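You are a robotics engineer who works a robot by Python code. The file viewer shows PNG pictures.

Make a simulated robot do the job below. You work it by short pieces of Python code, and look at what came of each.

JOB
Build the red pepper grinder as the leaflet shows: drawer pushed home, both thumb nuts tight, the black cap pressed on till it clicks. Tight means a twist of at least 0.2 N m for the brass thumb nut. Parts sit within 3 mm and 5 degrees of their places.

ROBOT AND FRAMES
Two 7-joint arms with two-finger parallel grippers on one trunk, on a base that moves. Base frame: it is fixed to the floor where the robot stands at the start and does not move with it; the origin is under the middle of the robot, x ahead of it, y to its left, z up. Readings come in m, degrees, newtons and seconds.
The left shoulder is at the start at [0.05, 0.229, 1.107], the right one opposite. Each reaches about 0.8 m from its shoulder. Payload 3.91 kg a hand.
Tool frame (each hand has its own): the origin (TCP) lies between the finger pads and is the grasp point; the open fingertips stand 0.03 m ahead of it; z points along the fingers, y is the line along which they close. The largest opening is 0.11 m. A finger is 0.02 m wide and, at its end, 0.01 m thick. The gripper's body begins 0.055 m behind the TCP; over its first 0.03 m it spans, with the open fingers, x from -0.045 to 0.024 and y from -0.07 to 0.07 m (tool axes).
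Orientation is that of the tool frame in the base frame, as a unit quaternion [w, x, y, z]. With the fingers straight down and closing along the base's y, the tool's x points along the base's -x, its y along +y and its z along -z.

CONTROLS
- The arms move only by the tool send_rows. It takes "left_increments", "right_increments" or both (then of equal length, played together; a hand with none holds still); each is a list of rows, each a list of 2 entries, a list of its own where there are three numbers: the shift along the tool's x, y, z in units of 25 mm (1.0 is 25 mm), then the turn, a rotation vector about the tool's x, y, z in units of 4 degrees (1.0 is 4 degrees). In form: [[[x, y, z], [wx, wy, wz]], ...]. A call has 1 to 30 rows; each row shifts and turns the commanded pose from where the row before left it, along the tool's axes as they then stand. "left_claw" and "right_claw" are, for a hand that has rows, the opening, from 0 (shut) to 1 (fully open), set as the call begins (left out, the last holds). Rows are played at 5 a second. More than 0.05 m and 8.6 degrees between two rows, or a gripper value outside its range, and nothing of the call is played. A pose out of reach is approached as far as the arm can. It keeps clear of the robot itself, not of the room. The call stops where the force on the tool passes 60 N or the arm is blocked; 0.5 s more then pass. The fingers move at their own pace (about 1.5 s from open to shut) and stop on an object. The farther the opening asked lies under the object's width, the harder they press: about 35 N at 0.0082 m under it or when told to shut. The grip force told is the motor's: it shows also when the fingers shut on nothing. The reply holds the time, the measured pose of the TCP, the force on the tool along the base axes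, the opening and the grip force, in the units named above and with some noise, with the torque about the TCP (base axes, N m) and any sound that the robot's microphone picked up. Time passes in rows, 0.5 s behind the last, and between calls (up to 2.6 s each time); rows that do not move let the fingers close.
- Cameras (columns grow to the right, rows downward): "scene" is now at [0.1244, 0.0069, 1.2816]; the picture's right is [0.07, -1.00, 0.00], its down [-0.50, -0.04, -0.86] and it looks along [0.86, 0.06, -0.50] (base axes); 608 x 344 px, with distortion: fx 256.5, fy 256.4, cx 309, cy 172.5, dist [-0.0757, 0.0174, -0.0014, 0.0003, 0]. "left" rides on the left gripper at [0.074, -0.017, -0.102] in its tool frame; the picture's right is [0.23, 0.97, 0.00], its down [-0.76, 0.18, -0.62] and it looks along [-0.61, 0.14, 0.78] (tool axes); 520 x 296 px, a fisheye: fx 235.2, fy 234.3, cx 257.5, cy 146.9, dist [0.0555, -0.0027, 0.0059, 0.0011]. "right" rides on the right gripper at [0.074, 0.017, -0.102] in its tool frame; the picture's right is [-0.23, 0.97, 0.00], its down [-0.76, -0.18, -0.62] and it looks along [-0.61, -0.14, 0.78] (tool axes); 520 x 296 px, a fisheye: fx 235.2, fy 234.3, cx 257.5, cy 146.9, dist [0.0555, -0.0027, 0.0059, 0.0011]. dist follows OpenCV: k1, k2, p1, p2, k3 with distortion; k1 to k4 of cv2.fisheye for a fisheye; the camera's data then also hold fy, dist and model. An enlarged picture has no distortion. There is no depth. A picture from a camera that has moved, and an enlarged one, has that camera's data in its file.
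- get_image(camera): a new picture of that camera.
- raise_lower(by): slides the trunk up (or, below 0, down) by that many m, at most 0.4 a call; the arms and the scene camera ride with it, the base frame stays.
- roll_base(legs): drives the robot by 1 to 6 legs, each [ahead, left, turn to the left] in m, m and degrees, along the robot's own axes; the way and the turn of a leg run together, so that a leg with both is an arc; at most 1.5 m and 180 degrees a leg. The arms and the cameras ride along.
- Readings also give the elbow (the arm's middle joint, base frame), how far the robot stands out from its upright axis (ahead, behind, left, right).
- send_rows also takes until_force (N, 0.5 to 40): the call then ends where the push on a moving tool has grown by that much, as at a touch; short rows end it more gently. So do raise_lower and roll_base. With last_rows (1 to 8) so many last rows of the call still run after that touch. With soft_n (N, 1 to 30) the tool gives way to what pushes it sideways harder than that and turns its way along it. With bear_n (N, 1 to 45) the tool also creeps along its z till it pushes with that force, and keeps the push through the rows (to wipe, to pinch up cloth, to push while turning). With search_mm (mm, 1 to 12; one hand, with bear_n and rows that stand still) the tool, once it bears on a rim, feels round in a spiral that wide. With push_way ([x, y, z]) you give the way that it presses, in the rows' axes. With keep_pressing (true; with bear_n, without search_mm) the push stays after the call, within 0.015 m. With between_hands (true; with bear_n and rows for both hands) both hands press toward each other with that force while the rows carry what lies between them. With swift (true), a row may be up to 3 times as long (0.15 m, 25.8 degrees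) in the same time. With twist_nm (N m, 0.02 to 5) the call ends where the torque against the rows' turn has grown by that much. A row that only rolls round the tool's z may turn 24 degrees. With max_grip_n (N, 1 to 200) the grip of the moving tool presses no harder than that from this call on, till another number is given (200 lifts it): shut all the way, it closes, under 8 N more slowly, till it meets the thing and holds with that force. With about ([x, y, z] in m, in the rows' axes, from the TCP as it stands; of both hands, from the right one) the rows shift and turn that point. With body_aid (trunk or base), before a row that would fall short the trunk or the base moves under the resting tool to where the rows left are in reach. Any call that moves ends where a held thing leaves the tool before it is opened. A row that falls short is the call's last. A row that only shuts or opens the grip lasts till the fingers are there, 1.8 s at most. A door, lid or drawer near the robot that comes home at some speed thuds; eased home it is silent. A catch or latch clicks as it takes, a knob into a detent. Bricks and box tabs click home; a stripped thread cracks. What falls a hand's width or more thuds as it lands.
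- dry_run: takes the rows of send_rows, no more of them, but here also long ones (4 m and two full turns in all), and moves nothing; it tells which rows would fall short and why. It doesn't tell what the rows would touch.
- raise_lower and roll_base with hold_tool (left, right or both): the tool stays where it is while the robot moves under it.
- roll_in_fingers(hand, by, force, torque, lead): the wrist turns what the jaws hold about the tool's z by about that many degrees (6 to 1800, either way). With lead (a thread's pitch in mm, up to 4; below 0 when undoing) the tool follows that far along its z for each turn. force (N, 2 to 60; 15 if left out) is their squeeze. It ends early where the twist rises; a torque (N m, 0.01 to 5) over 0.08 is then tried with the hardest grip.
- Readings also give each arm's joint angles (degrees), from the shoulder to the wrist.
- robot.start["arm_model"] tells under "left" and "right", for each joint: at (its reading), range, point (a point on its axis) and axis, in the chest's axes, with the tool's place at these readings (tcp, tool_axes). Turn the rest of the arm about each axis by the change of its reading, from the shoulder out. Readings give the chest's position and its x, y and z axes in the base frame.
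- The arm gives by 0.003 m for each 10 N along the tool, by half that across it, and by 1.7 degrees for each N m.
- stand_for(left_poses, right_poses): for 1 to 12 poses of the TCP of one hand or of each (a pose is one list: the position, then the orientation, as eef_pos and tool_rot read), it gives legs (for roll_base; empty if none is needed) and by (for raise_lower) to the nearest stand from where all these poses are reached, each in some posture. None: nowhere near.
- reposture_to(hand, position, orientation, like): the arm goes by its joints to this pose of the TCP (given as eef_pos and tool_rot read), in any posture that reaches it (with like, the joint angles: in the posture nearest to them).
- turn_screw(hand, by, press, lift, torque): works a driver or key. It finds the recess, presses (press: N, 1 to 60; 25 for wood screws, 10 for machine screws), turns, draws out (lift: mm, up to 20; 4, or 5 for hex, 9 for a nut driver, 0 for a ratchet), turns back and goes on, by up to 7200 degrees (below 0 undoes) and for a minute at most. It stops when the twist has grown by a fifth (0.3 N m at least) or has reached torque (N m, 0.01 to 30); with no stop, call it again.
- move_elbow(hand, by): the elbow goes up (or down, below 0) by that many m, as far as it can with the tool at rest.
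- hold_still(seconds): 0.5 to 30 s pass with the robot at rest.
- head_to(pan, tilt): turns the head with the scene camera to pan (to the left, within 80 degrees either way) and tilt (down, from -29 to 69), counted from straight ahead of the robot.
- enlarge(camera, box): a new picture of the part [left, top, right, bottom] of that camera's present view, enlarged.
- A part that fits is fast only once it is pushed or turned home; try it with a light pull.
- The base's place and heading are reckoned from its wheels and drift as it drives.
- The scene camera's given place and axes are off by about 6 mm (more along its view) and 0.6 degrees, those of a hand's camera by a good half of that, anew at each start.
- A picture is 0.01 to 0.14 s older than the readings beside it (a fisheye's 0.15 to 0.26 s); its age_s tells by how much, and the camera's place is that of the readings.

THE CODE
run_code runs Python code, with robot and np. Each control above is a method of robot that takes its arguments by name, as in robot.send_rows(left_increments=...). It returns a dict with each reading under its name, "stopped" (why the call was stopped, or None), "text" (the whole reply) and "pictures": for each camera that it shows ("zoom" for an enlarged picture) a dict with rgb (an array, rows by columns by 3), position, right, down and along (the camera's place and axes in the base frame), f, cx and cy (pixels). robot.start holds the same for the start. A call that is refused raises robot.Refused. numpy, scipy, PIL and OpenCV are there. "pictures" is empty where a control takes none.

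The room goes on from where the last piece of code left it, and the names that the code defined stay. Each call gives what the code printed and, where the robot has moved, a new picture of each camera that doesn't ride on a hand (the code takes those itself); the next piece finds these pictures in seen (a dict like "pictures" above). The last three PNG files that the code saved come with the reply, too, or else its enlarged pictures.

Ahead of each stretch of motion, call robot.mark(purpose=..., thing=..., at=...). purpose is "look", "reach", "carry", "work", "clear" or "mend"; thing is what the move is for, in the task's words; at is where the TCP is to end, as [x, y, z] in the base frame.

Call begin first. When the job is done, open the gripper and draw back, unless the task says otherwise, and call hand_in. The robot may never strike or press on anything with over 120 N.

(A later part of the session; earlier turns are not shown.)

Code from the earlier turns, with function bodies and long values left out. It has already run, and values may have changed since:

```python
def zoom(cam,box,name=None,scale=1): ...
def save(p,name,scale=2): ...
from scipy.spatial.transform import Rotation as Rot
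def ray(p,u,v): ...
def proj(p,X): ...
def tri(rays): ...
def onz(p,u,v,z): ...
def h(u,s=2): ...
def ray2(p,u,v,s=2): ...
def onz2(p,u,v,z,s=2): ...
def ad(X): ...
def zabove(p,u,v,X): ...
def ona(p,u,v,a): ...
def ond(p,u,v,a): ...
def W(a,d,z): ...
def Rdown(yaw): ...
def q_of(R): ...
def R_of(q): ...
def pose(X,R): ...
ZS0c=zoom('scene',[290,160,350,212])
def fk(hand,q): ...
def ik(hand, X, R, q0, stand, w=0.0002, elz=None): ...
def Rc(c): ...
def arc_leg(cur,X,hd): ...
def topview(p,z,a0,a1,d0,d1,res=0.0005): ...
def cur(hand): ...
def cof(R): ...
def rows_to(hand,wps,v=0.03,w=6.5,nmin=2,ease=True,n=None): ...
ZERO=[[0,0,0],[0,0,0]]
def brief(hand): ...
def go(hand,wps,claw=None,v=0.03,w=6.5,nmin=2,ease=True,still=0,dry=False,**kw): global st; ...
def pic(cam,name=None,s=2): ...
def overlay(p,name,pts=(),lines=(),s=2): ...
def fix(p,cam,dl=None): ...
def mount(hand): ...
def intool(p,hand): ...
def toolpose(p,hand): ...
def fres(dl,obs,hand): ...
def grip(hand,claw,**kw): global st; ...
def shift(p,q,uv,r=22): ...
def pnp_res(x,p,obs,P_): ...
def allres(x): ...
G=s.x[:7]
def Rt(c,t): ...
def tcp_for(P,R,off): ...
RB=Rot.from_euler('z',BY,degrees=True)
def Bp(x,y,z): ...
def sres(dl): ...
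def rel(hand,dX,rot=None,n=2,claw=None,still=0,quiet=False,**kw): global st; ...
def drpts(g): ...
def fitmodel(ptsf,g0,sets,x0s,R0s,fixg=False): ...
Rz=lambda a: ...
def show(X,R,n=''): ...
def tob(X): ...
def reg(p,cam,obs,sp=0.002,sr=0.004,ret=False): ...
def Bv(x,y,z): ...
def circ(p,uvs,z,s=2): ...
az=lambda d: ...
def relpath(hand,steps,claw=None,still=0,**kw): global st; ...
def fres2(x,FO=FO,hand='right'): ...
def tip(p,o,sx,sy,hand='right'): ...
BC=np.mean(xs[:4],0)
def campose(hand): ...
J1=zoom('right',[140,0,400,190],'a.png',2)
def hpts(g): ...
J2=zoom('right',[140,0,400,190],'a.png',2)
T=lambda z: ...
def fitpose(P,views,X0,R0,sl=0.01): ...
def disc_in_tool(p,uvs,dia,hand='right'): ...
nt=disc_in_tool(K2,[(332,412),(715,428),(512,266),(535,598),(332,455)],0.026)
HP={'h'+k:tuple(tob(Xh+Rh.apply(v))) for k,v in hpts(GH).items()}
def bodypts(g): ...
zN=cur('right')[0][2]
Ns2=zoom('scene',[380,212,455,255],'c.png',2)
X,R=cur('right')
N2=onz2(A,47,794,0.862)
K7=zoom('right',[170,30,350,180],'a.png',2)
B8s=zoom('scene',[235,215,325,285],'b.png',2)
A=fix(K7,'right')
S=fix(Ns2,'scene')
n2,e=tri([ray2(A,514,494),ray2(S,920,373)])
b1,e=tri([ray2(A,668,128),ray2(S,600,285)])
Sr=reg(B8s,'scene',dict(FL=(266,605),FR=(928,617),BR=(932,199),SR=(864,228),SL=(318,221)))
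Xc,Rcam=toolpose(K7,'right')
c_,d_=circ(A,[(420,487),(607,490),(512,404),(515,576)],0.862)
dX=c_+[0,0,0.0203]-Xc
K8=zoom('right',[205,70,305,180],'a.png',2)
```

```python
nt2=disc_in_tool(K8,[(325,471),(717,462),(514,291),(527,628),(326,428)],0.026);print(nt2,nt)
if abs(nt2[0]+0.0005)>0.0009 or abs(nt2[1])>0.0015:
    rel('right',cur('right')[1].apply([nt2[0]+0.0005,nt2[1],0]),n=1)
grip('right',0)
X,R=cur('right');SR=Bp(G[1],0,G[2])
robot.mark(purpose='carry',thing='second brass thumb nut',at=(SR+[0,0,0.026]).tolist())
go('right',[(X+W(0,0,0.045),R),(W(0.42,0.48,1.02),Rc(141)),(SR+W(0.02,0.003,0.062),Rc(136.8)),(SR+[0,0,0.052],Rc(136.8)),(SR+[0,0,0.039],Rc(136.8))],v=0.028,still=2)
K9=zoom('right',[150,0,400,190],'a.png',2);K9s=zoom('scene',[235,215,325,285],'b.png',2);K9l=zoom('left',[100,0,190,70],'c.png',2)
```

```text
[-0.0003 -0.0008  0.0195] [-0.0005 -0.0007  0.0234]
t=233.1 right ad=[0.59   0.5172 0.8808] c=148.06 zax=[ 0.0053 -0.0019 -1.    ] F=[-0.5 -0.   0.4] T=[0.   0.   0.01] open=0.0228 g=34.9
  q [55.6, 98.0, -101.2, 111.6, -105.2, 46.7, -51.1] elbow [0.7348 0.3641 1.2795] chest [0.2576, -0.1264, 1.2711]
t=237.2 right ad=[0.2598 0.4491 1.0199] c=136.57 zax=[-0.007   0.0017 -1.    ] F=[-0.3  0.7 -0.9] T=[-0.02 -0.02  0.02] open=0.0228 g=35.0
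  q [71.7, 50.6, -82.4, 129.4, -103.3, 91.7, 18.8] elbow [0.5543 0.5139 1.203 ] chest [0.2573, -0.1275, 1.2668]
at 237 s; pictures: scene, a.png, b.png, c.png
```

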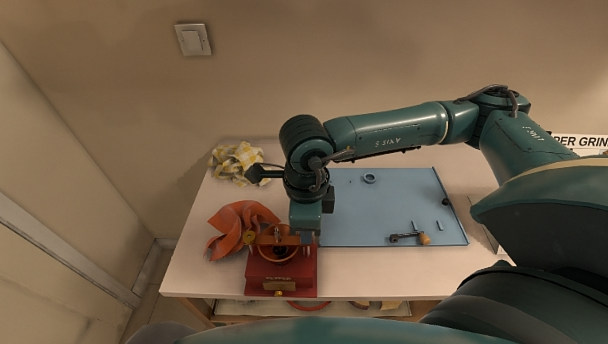

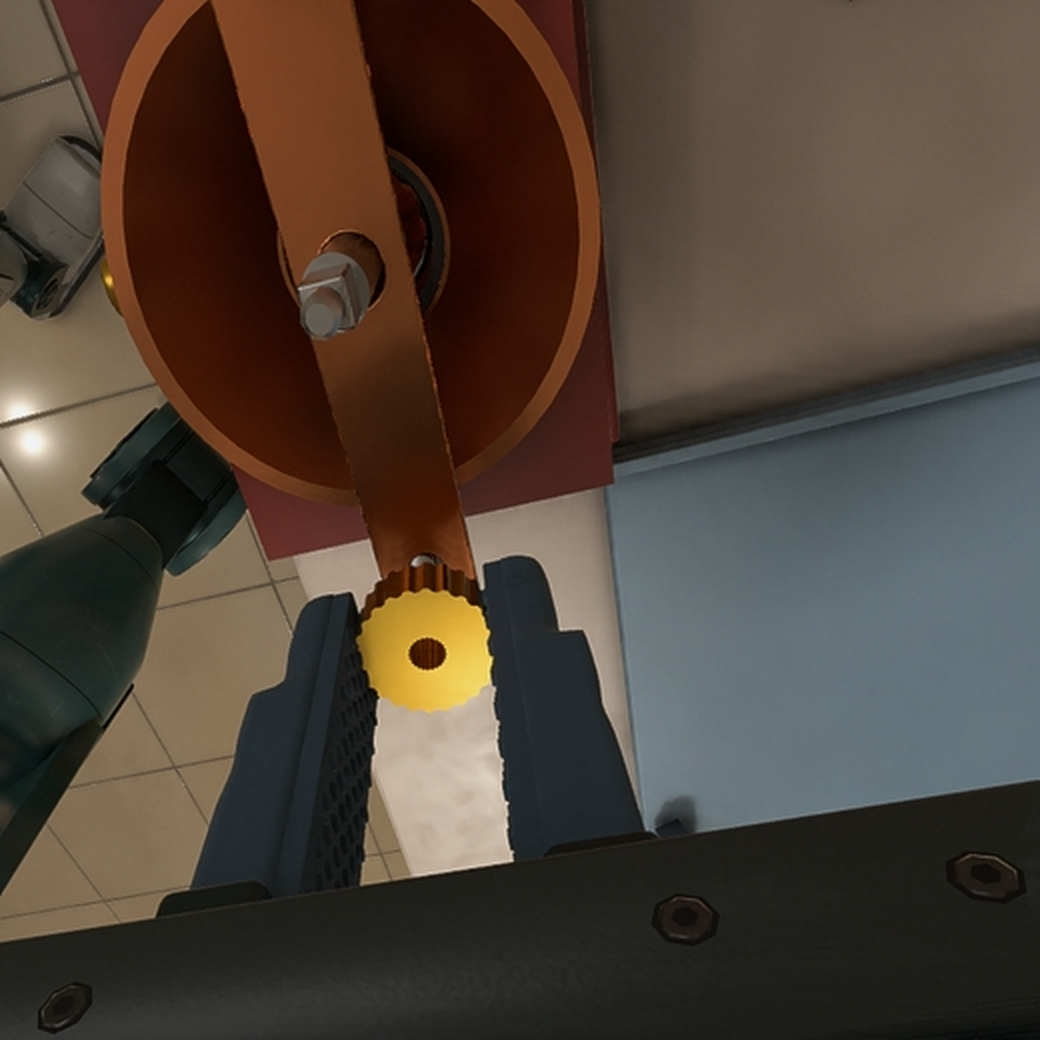

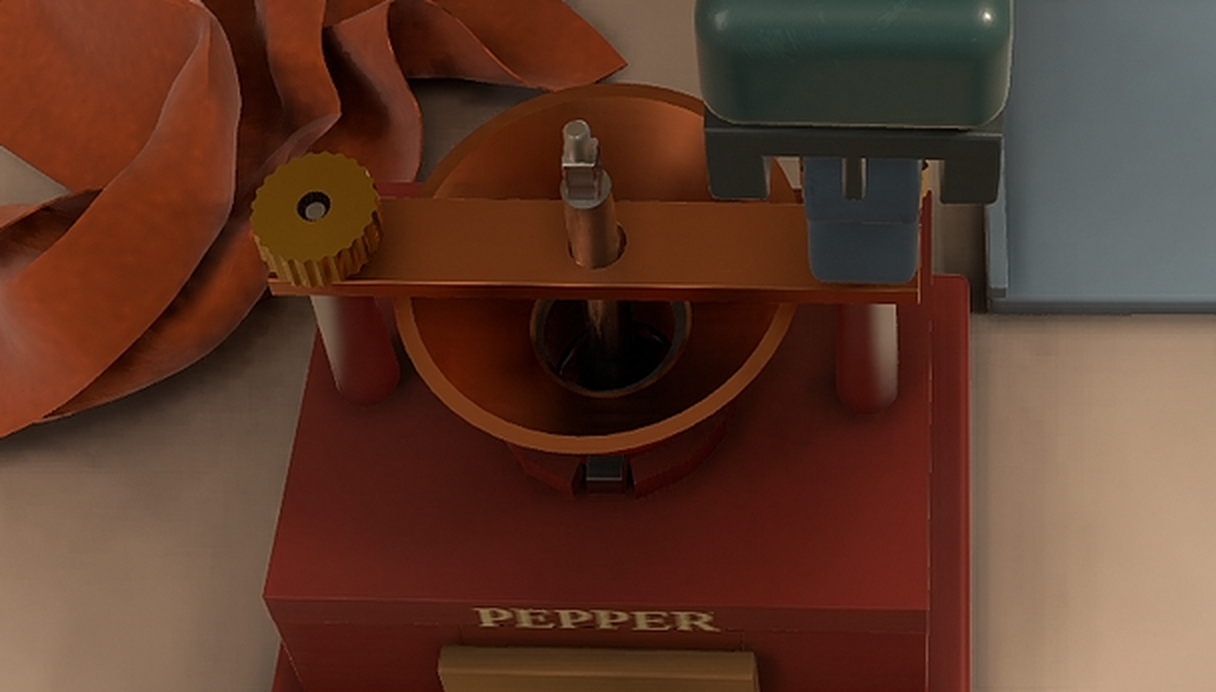

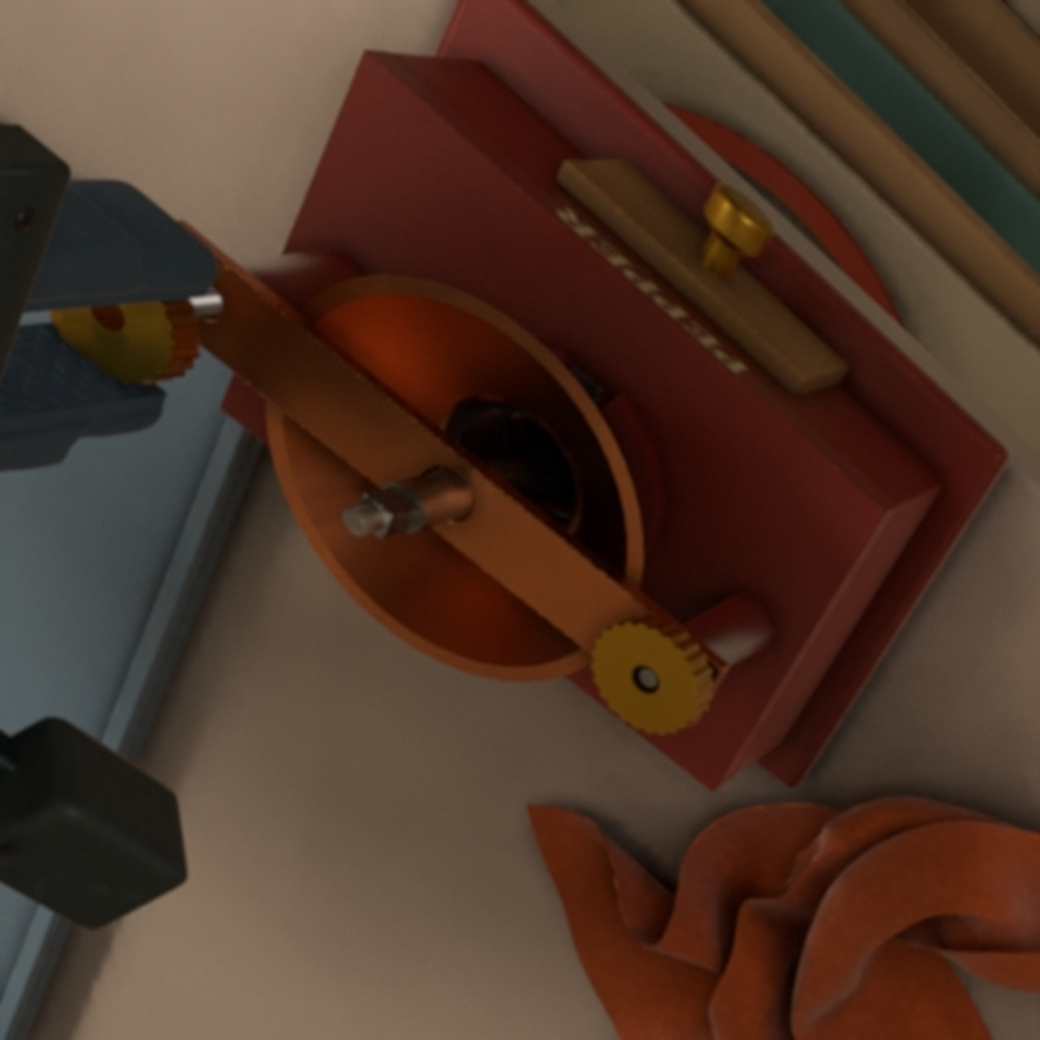

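```python
HP['TIP']=(0.0004,0.0004,0.1016)
Hr=reg(K9,'right',dict(FR=(269,561),BR=(614,483),TIP=(320,320),hHC=(351,272)))
Sr=reg(K9s,'scene',dict(FL=(262,597),FR=(929,610),BR=(933,190),TIP=(575,129)))
Lr=reg(K9l,'left',dict(FR=(365,50),FL=(888,508),BL=(714,791),BR=(221,407),TIP=(356,521),SL=(648,678)))
n_,e=tri([ray2(Hr,427,653),ray2(Lr,107,313)]);print(tob(n_),e)
for z in (0.091,0.093,0.095): print(tob(onz2(Hr,427,653,BC[2]+z)),tob(onz2(Sr,927,178,BC[2]+z))-[.0127,0,0])
print('finger',tob(onz2(Sr,863,283,BC[2]+.084)))
Xc,Rcam=toolpose(K9,'right');print(tob(Xc+Rcam.apply([-.0003,0,.0195])))
```

```text
reg right [-0.0014 -0.0005  0.0002 -0.0038  0.0011  0.0007] 0.8
reg scene [ 0.001  -0.0001  0.0009 -0.0008 -0.001   0.002 ] 0.6
reg left [-0.0003 -0.0011 -0.0005 -0.0029 -0.0007  0.0014] 2.6
[0.0563 0.0012 0.094 ] [0.28, 0.28]
[0.0577 0.0007 0.091 ] [ 0.0564 -0.0028  0.091 ]
[0.0566 0.001  0.093 ] [ 0.0564 -0.0041  0.093 ]
[0.0554 0.0013 0.095 ] [ 0.0564 -0.0053  0.095 ]
finger [ 0.057 -0.022  0.084]
[0.0572 0.0024 0.093 ]
at 237 s; pictures: none, as the robot has not moved
```

```python
z0=cur('right')[0][2]
relpath('right',[(Bv(0,-0.0011,-0.004),2),(Bv(0,0,-0.018),12)],until_force=4)
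print(cur('right')[0][2]-z0, 'nut top',0.0935+cur('right')[0][2]-z0)
K10=zoom('right',[205,70,305,180],'a.png',1.5)
```

```text
t=239.3 right ad=[0.2583 0.4486 1.0095] c=136.57 zax=[-0.007   0.0017 -1.    ] F=[ 0.6 -0.8 -0.8] T=[ 0.01 -0.01  0.02] open=0.0228 g=35.6
  q [70.6, 50.4, -83.2, 129.1, -105.0, 90.9, 18.8] elbow [0.5552 0.5168 1.1997] chest [0.2573, -0.1275, 1.2668]
   ["stopped in row 8 (right hand): the force on the tool changed by as much as was asked; the commanded pose now lies on the row's line, as far along as the tool got"]
-0.010399999999999965 nut top 0.08309999999999995
at 239 s; pictures: scene, a.png
```

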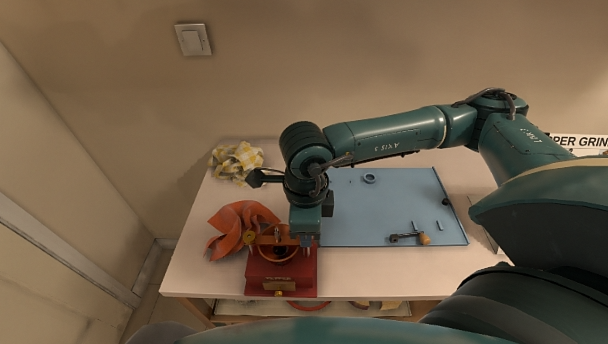

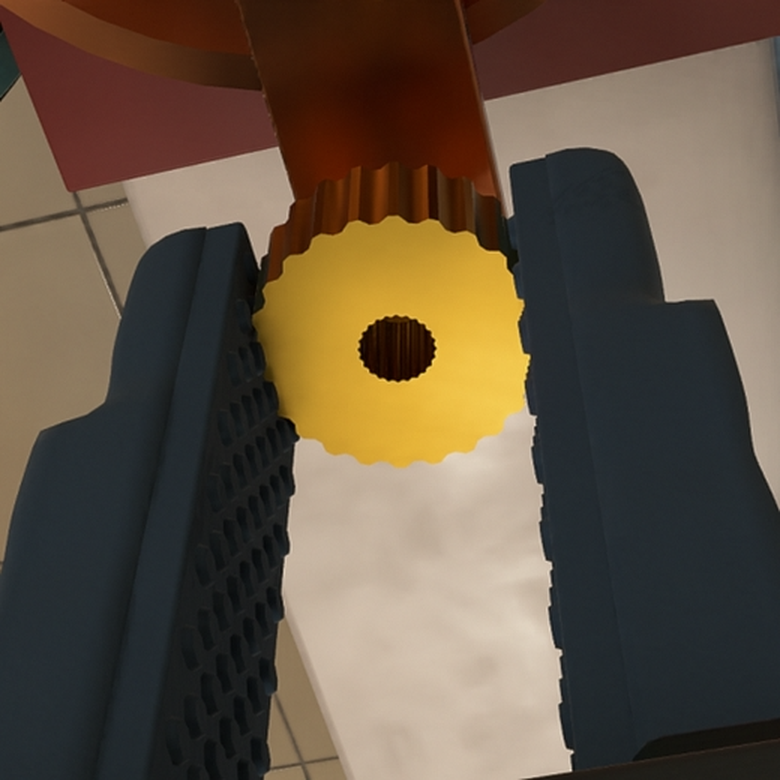

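```python
K9=zoom('right',[150,0,400,190],'a.png',2);K9s=zoom('scene',[280,215,330,260],'b.png',2);K9l=zoom('left',[100,0,190,70],'c.png',2)
```

```text
at 239 s; pictures: a.png, b.png, c.png
```

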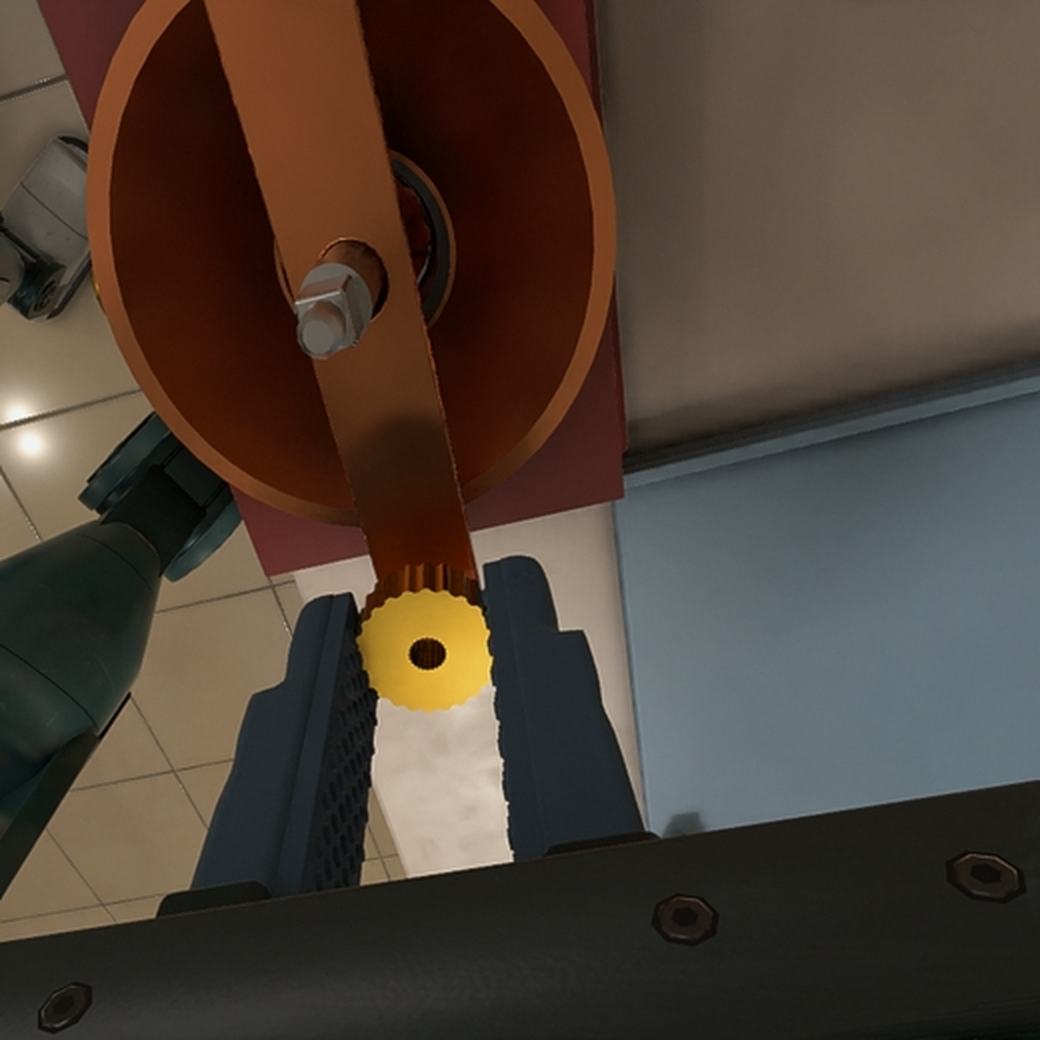

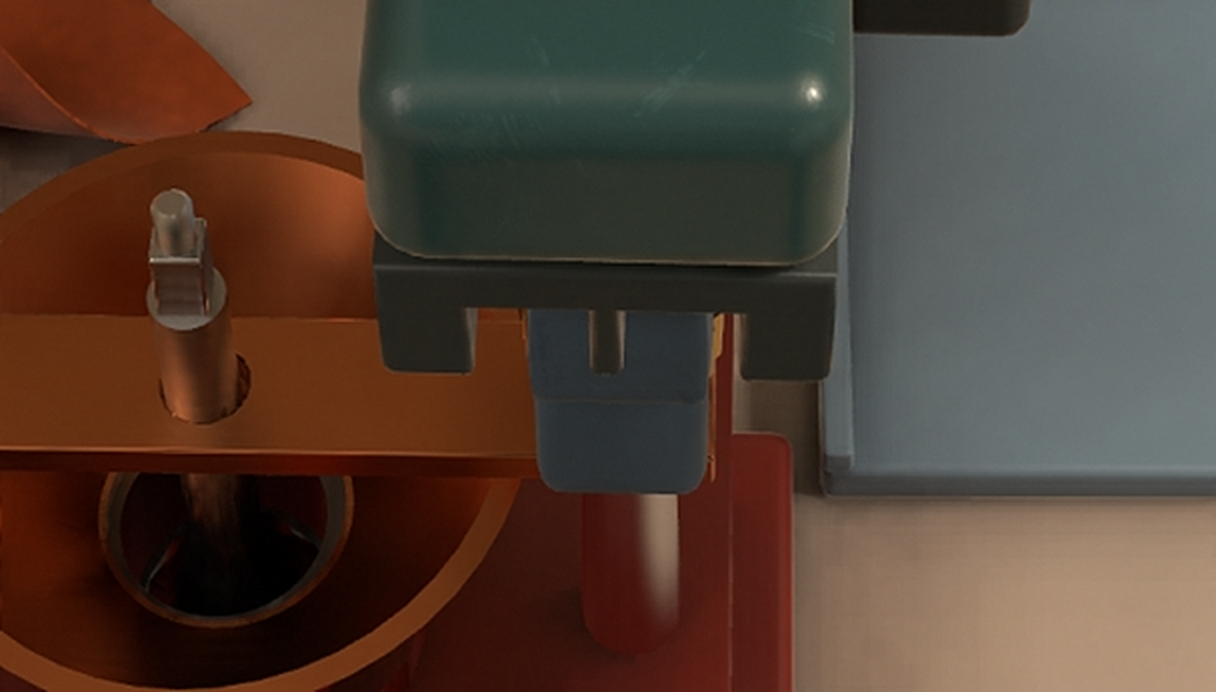

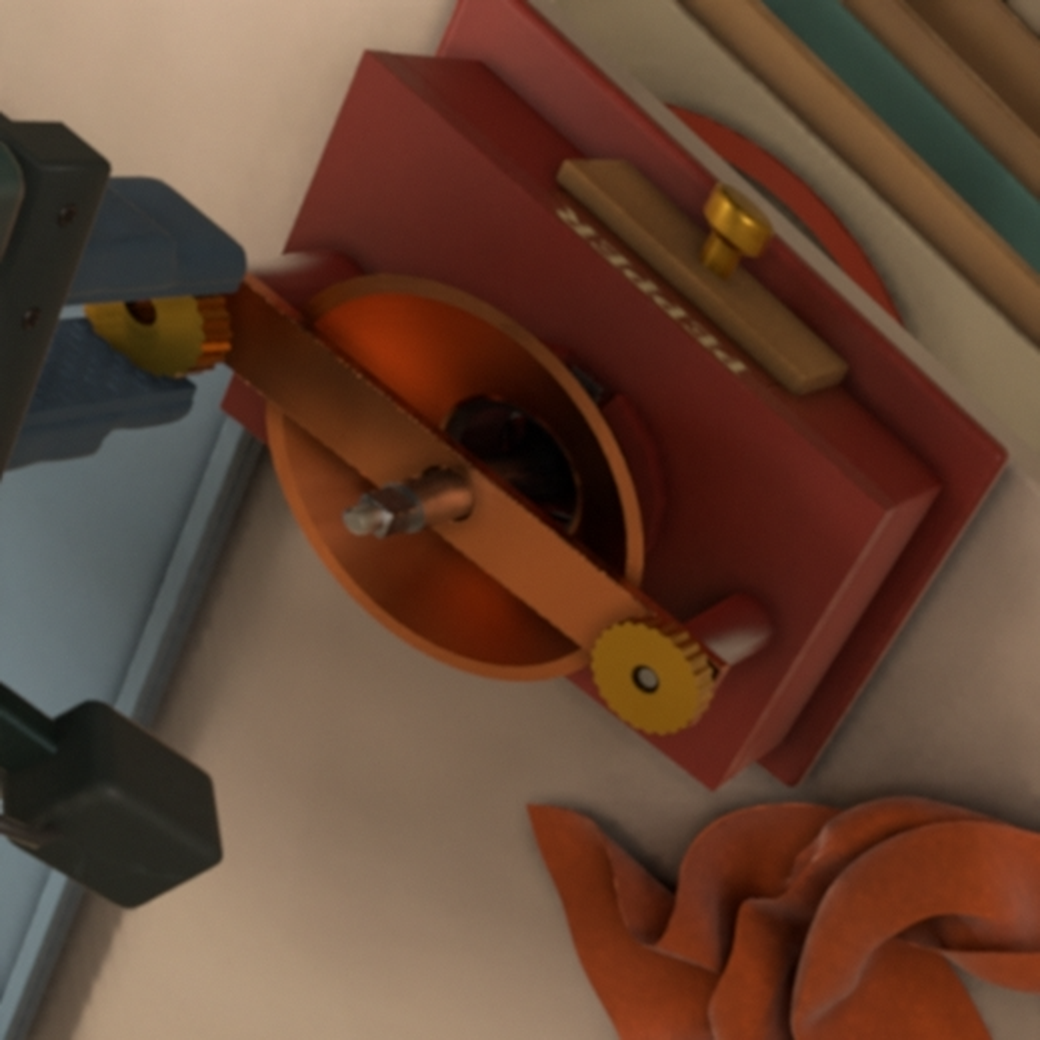

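```python
Hr=reg(K9,'right',dict(FR=(268,577),BR=(624,497),TIP=(318,338),hHC=(352,283)))
Lr=reg(K9l,'left',dict(FR=(365,50),FL=(888,508),BL=(714,791),BR=(221,407),TIP=(356,521),SL=(648,678)))
n_,e=tri([ray2(Hr,427,653),ray2(Lr,141,307)]);b=tob(n_);print(b,e)
z1=cur('right')[0][2]
robot.mark(purpose='work',thing='second brass thumb nut',at=(cur('right')[0]+[0,0,-0.01]).tolist())
st=robot.send_rows(right_increments=[ZERO]*4,bear_n=8,search_mm=2);brief('right')
print('nut top',b[2]+cur('right')[0][2]-z1)
K10=zoom('right',[205,70,305,180],'a.png',1.5)
```

```text
reg right [-0.0007 -0.0002  0.0001 -0.0032 -0.0037  0.0022] 0.8
reg left [-0.0004 -0.0012 -0.0004 -0.0029 -0.0008  0.0016] 2.5
[0.0562 0.0003 0.0835] [0.09, 0.09]
t=256.5 right ad=[0.2589 0.4461 1.0043] c=135.48 zax=[-0.0007  0.0019 -1.    ] F=[-0.  -5.1  7.2] T=[ 0.   -0.08  0.02] open=0.0228 g=35.2
  q [68.3, 50.0, -82.2, 128.5, -106.5, 91.5, 19.3] elbow [0.5517 0.5111 1.1922] chest [0.257, -0.1268, 1.2668]
nut top 0.07827575582796187
at 257 s; pictures: scene, a.png
```

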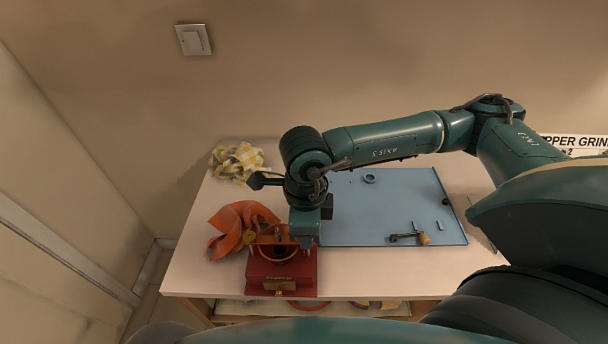

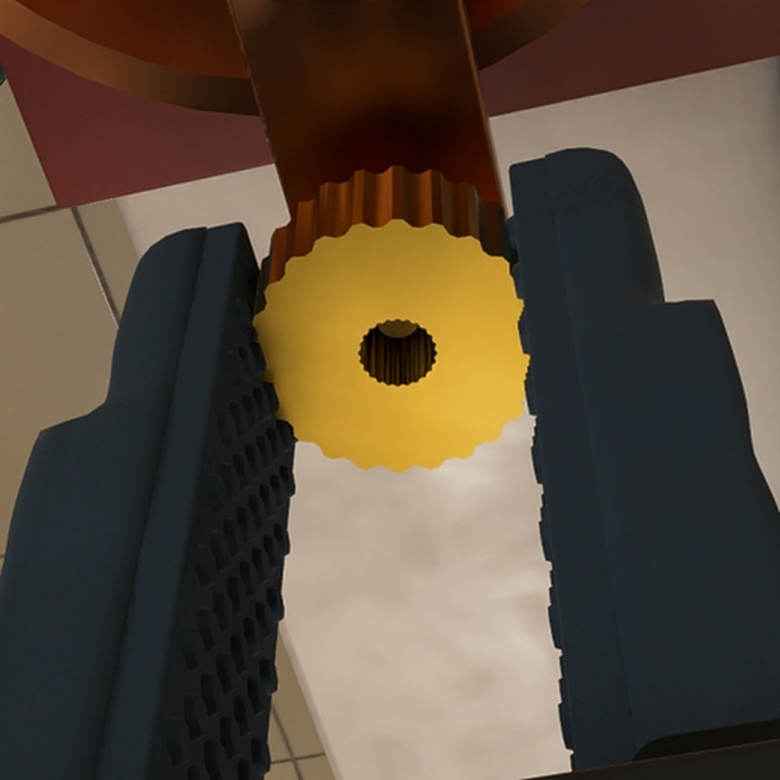

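```python
print(st['text'][-400:])
rel('right',W(0,-0.0007,0.002),n=1,still=2)
zN=cur('right')[0][2]
st=robot.roll_in_fingers(hand='right',by=1800,force=15,torque=0.3,lead=1.0);brief('right');print(cur('right')[0][2]-zN)
K11=zoom('right',[150,30,400,200],'a.png',2)
```

```text
of: [160.0, -190.0]
the right tool went since the first touch: [-0.0002, 0.0002, -0.0005]
trunk travel left (down, up): [-0.488, 0.015]
robot x, y, heading: [0.2546, -0.1273, 77.4]
stands out: [0.413, 0.295, 0.481, 0.515]
chest position: [0.257, -0.1268, 1.2668]
chest axes: [[0.2143, 0.9768, 0.0008], [-0.9768, 0.2143, -0.0006], [-0.0008, -0.0007, 1.0]]
head pan, tilt: [-30.1, 45.1]
stops so far: 1
t=257.2 right ad=[0.2589 0.4461 1.0043] c=136.57 zax=[-0.0026  0.0012 -1.    ] F=[-3.2 -2.8 -0.3] T=[ 0.03 -0.04 -0.03] open=0.0228 g=35.2
  q [68.4, 50.1, -82.3, 128.7, -106.5, 91.4, 18.4] elbow [0.5517 0.5111 1.1922] chest [0.2575, -0.1263, 1.2667]
t=324.0 right ad=[0.2584 0.4467 0.9981] c=225.80 zax=[-0.0026 -0.0054 -1.    ] F=[ 0.2  0.1 -0.3] T=[0.   0.01 0.02] open=0.0369 g=0.0
  q [61.2, 49.1, -75.3, 128.1, -109.0, 95.2, -72.5] elbow [0.5492 0.5055 1.1667] chest [0.2576, -0.1275, 1.2669]
   ['fingers rolled: 1464.0', 'strokes: 12', 'stopped: the twist at the wrist rose to the torque asked for']
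-0.006199999999999983
at 324 s; pictures: scene, a.png
```

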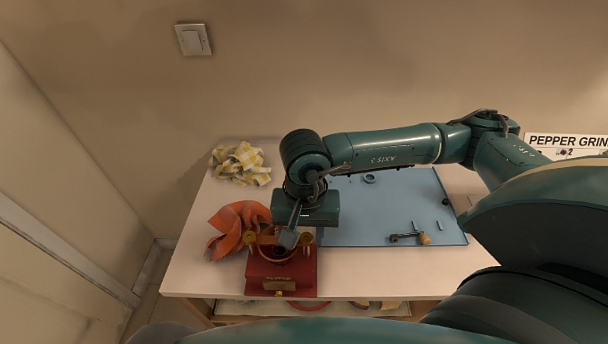

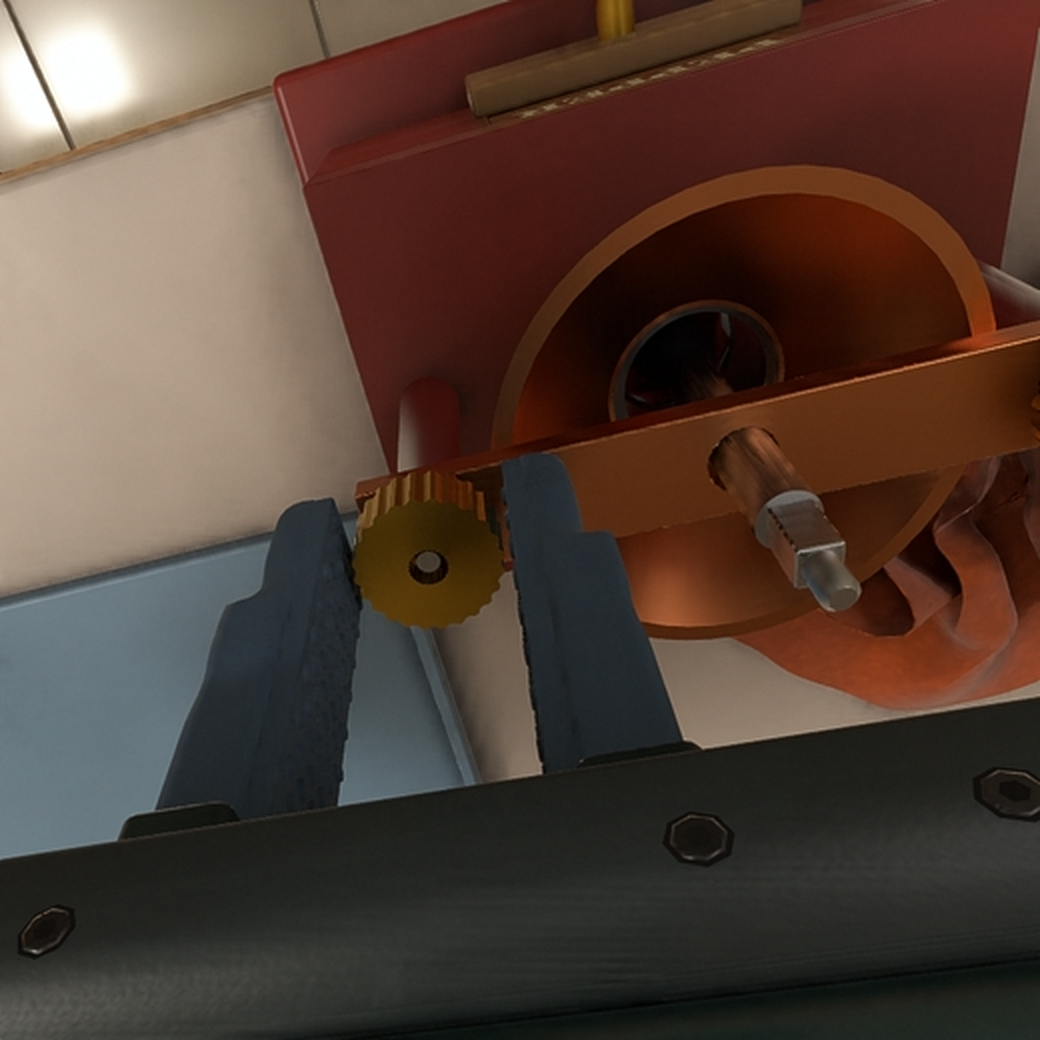

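```python
def cpts(g):
    s,h_,q,L,z0,z1=g;d={};w=0.006
    for a_,sx in (('m',-1),('p',1)):
        for b_,sy in (('m',-1),('p',1)):
            d[a_+b_+'0']=(sx*s,sy*s,0);d[a_+b_+'1']=(sx*s,sy*s,h_);d['q'+a_+b_]=(sx*q,sy*q,h_)
    d.update(Ep0=(L,w,z0),Ep1=(L,w,z1),Em0=(L,-w,z0),Em1=(L,-w,z1));return d
Rl=Rz(-35.4)*Rot.from_euler('x',90,degrees=True)
sets=[[(Ns2,'scene',dict(mp0=(166,356),pp0=(274,344),pp1=(304,399),mp1=(197,410),mm1=(179,490),pm1=(285,478),mm0=(149,432),qmp=(224,432),qpp=(266,428),qpm=(259,458),qmm=(217,463),Ep0=(686,312),Ep1=(696,327))),(K7,'right',dict(Ep0=(607,233),Ep1=(583,239)))],
[(ZS0c,'scene',dict(mp0=(301,546),pp0=(357,508),pp1=(399,521),mp1=(345,560),mm1=(361,636),pm1=(413,596),mm0=(316,622),Ep0=(562,378),Ep1=(574,382)))]]
GC,ps=fitmodel(cpts,[.009,.012,.0035,.08,.003,.006],sets,[W(.48,.52,.857),W(.46,.51,.857)],[Rl]*2)
CX,CR=ps[0];print(ad(CX));print([ad(v) for v in CR.as_matrix().T],cof(CR));print([ad(v) for v in ps[1][1].as_matrix().T])
def onplane(p,u,v,X,n):
    o,d=ray2(p,u,v);return o+d*((X-o)@n)/(d@n)
A=fix(K7,'right')
for uv in [(408,108),(460,296),(320,132),(365,320),(304,165),(345,303),(555,129),(573,210)]: print(CR.inv().apply(onplane(A,*uv,CX,CR.as_matrix()[:,1])-CX))
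```

```text
g [ 0.0091  0.0123  0.0035  0.0811 -0.0002  0.0031] rms 0.85 max 2.1
[0.4772 0.5219 0.8514]
[array([ 0.9931,  0.1153, -0.0197]), array([-0.0059,  0.2181,  0.9759]), array([ 0.1168, -0.9691,  0.2173])] 325.2199551063233
[array([ 0.9913,  0.1305, -0.0156]), array([-0.0105,  0.1969,  0.9804]), array([ 0.131 , -0.9717,  0.1966])]
[0.0629 0.     0.0207]
[0.0859 0.     0.019 ]
[ 0.0631 -0.      0.0317]
[0.0857 0.     0.032 ]
[0.0661 0.     0.0346]
[0.083 0.    0.034]
[ 0.0691 -0.      0.0032]
[ 0.0789 -0.      0.0023]
at 324 s; pictures: none, as the robot has not moved
```

```python
Rrel=RB.inv()*Rt(226.8,36);Rpick=CR*Rrel;KO=np.array([0.003,0,0.0228]);KP=np.array([0.0745,0,0.026])
Kw=CX+CR.apply(KP)+[0,0,0.004];print(ad(Kw),ad(Rpick.as_matrix()[:,2]))
X,R=cur('right');Tp=tcp_for(Kw,Rpick,KO)
wps=[(X+[0,0,0.035],R),(X+W(0.06,0.01,0.045),Rt(228,-6)),(Tp+[0,0,0.04],Rpick)]
rows=rows_to('right',wps+[(Tp,Rpick)],v=0.04);print(robot.dry_run(right_increments=rows)['text'])
Tq=tcp_for(Bp(0.0745,0,0.0804+0.026),Rt(226.8,36),KO)
rows=rows_to('right',wps+[(Tp,Rpick),(Tp+[0,0,.06],Rpick),(Tq+[0,0,.04],Rt(226.8,36)),(Tq,Rt(226.8,36))],n=28);print(robot.dry_run(right_increments=rows)['text'])
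q=np.array(st['right_joint angles'])
for X_,R_ in wps+[(Tp,Rpick),(Tq+[0,0,.04],Rt(226.8,36))]:
    q,e,pts=ik('right',X_,R_,q,(*st['chest position'][:2],77.6,st['chest position'][2]));print(q.round(),round(e,4),ad(pts[3]),ad(pts[5]))
```

```text
[0.5542 0.5053 0.8596] [-0.091   0.6558 -0.7494]
right hand would fall short: row 5, 6, 7, 8, 9, 10, 11, 12 (row 5: joint 4 at its end (1 is at the shoulder); short by 0.018 m and 2.0 degrees; another posture of the arm reaches the last pose; with body_aid the robot looks for a place from which the rows are in reach)
right hand would fall short: row 6, 7, 8, 9, 10, 11, 12, 13, 25, 26 (row 6: joint 4 at its end (1 is at the shoulder); short by 0.039 m and 5.0 degrees; another posture of the arm reaches the last pose; with body_aid the robot looks for a place from which the rows are in reach)
[  65.   49.  -72.  130. -103.   99.  -71.] 0.0 [0.5496 0.5119 1.1803] [0.259  0.4478 1.2231]
[  65.   62.  -71.  139. -106.   98.  -76.] 0.0 [0.6131 0.4884 1.2035] [0.3183 0.437  1.2321]
[ 113.  147. -147.  134. -159.   40. -141.] 0.0054 [0.719  0.1177 1.1503] [0.5783 0.3696 1.0657]
[ 115.  147. -147.  128. -152.   36. -148.] 0.0291 [0.7179 0.1197 1.1462] [0.5985 0.3771 1.0469]
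[ 106.   52. -118.  109.  -49.   79. -105.] 0.0 [0.5624 0.5167 1.3133] [0.2811 0.5744 1.2242]
at 324 s; pictures: scene
```

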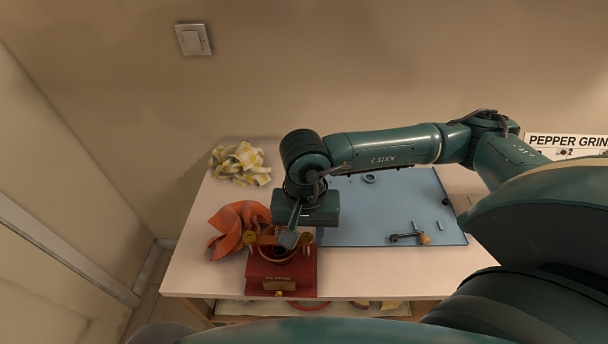

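```python
for t2 in (45,50,55):
    Rrel=RB.inv()*Rt(226.8,t2);Rpick=CR*Rrel;Tp=tcp_for(Kw,Rpick,KO);Tq=tcp_for(Bp(0.0745,0,0.0804+0.026),Rt(226.8,t2),KO)
    wps=[(X+[0,0,0.028],R),(W(0.33,0.51,1.02),Rt(228,0)),(W(0.48,0.55,0.96),Rt(232,-14)),(Tp+[0,0,0.04],Rpick)]
    w2=wps+[(Tp,Rpick),(Tp+[0,0,.04],Rpick),(W(0.45,0.52,1.0),Rt(230,15)),(Tq+[0,0,.04],Rt(226.8,t2)),(Tq,Rt(226.8,t2))]
    print(t2,robot.dry_run(right_increments=rows_to('right',w2,n=30))['text'])
    q=np.array(st['right_joint angles'])
    for X_,R_ in w2:
        q,e,pts=ik('right',X_,R_,q,(*st['chest position'][:2],77.6,st['chest position'][2]));print('  ',q.round(),round(e,4),ad(pts[3]),ad(pts[5]))
```

```text
45 right hand would fall short: row 14 (row 14: joint 3, 5 at its end (1 is at the shoulder); short by 0.021 m and 0.0 degrees; another posture of the arm reaches the last pose; with body_aid the robot looks for a place from which the rows are in reach)
   [  64.   49.  -73.  129. -104.   98.  -71.] 0.0 [0.5504 0.5108 1.1774] [0.259  0.4478 1.2161]
   [  63.   65.  -71.  126. -102.   92.  -92.] 0.0 [0.629  0.4785 1.2057] [0.3301 0.5101 1.21  ]
   [  53.   94.  -82.  128. -121.   61. -110.] 0.0 [0.7255 0.3796 1.2707] [0.4828 0.5042 1.1444]
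   [  92.  120. -139.  134. -164.   41. -108.] 0.0 [0.7636 0.2353 1.2472] [0.5707 0.3949 1.0808]
   [  98.  119. -147.  128. -164.   38. -110.] 0.0114 [0.7618 0.2429 1.2301] [0.5787 0.4024 1.0529]
   [  95.  122. -141.  134. -162.   41. -112.] 0.0 [0.763  0.2264 1.2389] [0.5707 0.3948 1.0808]
   [ 107.   84. -125.  118.  -83.   81. -121.] 0.0 [0.6966 0.423  1.2709] [0.4489 0.5692 1.1835]
   [  99.   52. -114.  103.  -44.   85. -109.] 0.0 [0.5582 0.521  1.2907] [0.2819 0.5995 1.2022]
   [  94.   51. -115.  100.  -46.   81. -112.] 0.0 [0.5504 0.5245 1.2747] [0.2819 0.5995 1.1622]
50 every row is in reach
   [  64.   49.  -73.  129. -104.   98.  -71.] 0.0 [0.5504 0.5108 1.1774] [0.259  0.4478 1.2161]
   [  63.   65.  -71.  126. -102.   92.  -92.] 0.0 [0.629  0.4785 1.2057] [0.3301 0.5101 1.21  ]
   [  53.   94.  -82.  128. -121.   61. -110.] 0.0 [0.7255 0.3796 1.2707] [0.4828 0.5042 1.1444]
   [  59.  109. -113.  133. -164.   37.  -91.] 0.0 [0.752  0.3072 1.3045] [0.569  0.411  1.0898]
   [  93.  111. -145.  128. -164.   39. -102.] 0.0 [0.7588 0.2833 1.2449] [0.569  0.411  1.0498]
   [  87.  116. -133.  133. -154.   42. -111.] 0.0 [0.7629 0.2576 1.2608] [0.569  0.411  1.0898]
   [ 101.   84. -118.  118.  -84.   82. -121.] 0.0 [0.6974 0.422  1.2668] [0.4489 0.5692 1.1835]
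   [  93.   52. -108.   99.  -42.   89. -110.] 0.0 [0.5572 0.5223 1.2706] [0.2823 0.6118 1.1883]
   [  88.   50. -110.   97.  -45.   86. -113.] 0.0 [0.5496 0.5246 1.2546] [0.2823 0.6118 1.1483]
55 every row is in reach
   [  64.   49.  -73.  129. -104.   98.  -71.] 0.0 [0.5504 0.5108 1.1774] [0.259  0.4478 1.2161]
   [  63.   65.  -71.  126. -102.   92.  -92.] 0.0 [0.629  0.4785 1.2057] [0.3301 0.5101 1.21  ]
   [  53.   94.  -82.  128. -121.   61. -110.] 0.0 [0.7255 0.3796 1.2707] [0.4828 0.5042 1.1444]
   [  52.  108. -103.  132. -151.   37.  -99.] 0.0 [0.7477 0.3189 1.3117] [0.5672 0.4278 1.0974]
   [  52.  101. -110.  127. -161.   35.  -90.] 0.0 [0.7412 0.345  1.2881] [0.5672 0.4278 1.0574]
   [  51.  108. -103.  132. -151.   37.  -99.] 0.0 [0.747  0.3204 1.313 ] [0.5672 0.4278 1.0974]
   [  70.   85.  -85.  118.  -86.   85. -121.] 0.0 [0.6998 0.4184 1.2518] [0.4489 0.5692 1.1835]
   [  72.   52.  -83.   96.  -48.  100. -104.] 0.0 [0.5611 0.5145 1.2062] [0.2826 0.6229 1.1734]
   [  69.   51.  -84.   93.  -52.   97. -108.] 0.0 [0.5563 0.5128 1.1914] [0.2826 0.6229 1.1334]
at 324 s; pictures: scene
```

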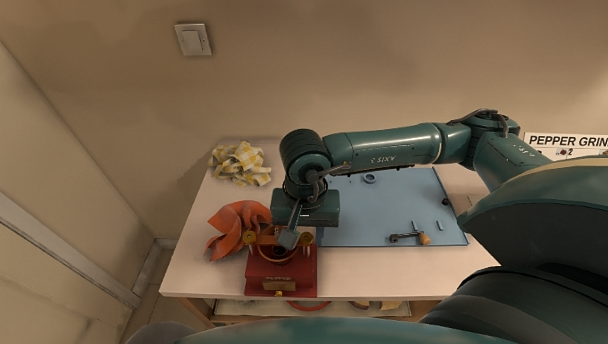

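```python
t2=54;KO=np.array([0.002,0,0.0235])
Rrel=RB.inv()*Rt(226.8,t2);Rpick=CR*Rrel;Tp=tcp_for(Kw,Rpick,KO)
robot.mark(purpose='reach',thing='crank',at=Tp.tolist())
wps=[(X+[0,0,0.028],R),(W(0.33,0.51,1.02),Rt(228,0)),(W(0.48,0.55,0.96),Rt(232,-14)),(Tp+[0,0,0.038],Rpick)]
go('right',wps,claw=0.38,v=0.025,still=1)
C1=zoom('right',[180,0,450,190],'a.png',2);C1s=zoom('scene',[380,200,470,260],'b.png',2);B9s=zoom('scene',[235,215,325,285],'c.png',2)
```

```text
t=328.5 right ad=[0.5556 0.4982 0.9201] c=234.69 zax=[-0.0647  0.3922 -0.9176] F=[ 0.6 -0.1 -0.3] T=[-0.01  0.01 -0.03] open=0.0419 g=0.0
  q [44.2, 107.6, -98.9, 132.2, -157.1, 35.6, -92.4] elbow [0.7422 0.3256 1.3198] chest [0.2577, -0.1275, 1.2668]
at 329 s; pictures: scene, a.png, b.png, c.png
```

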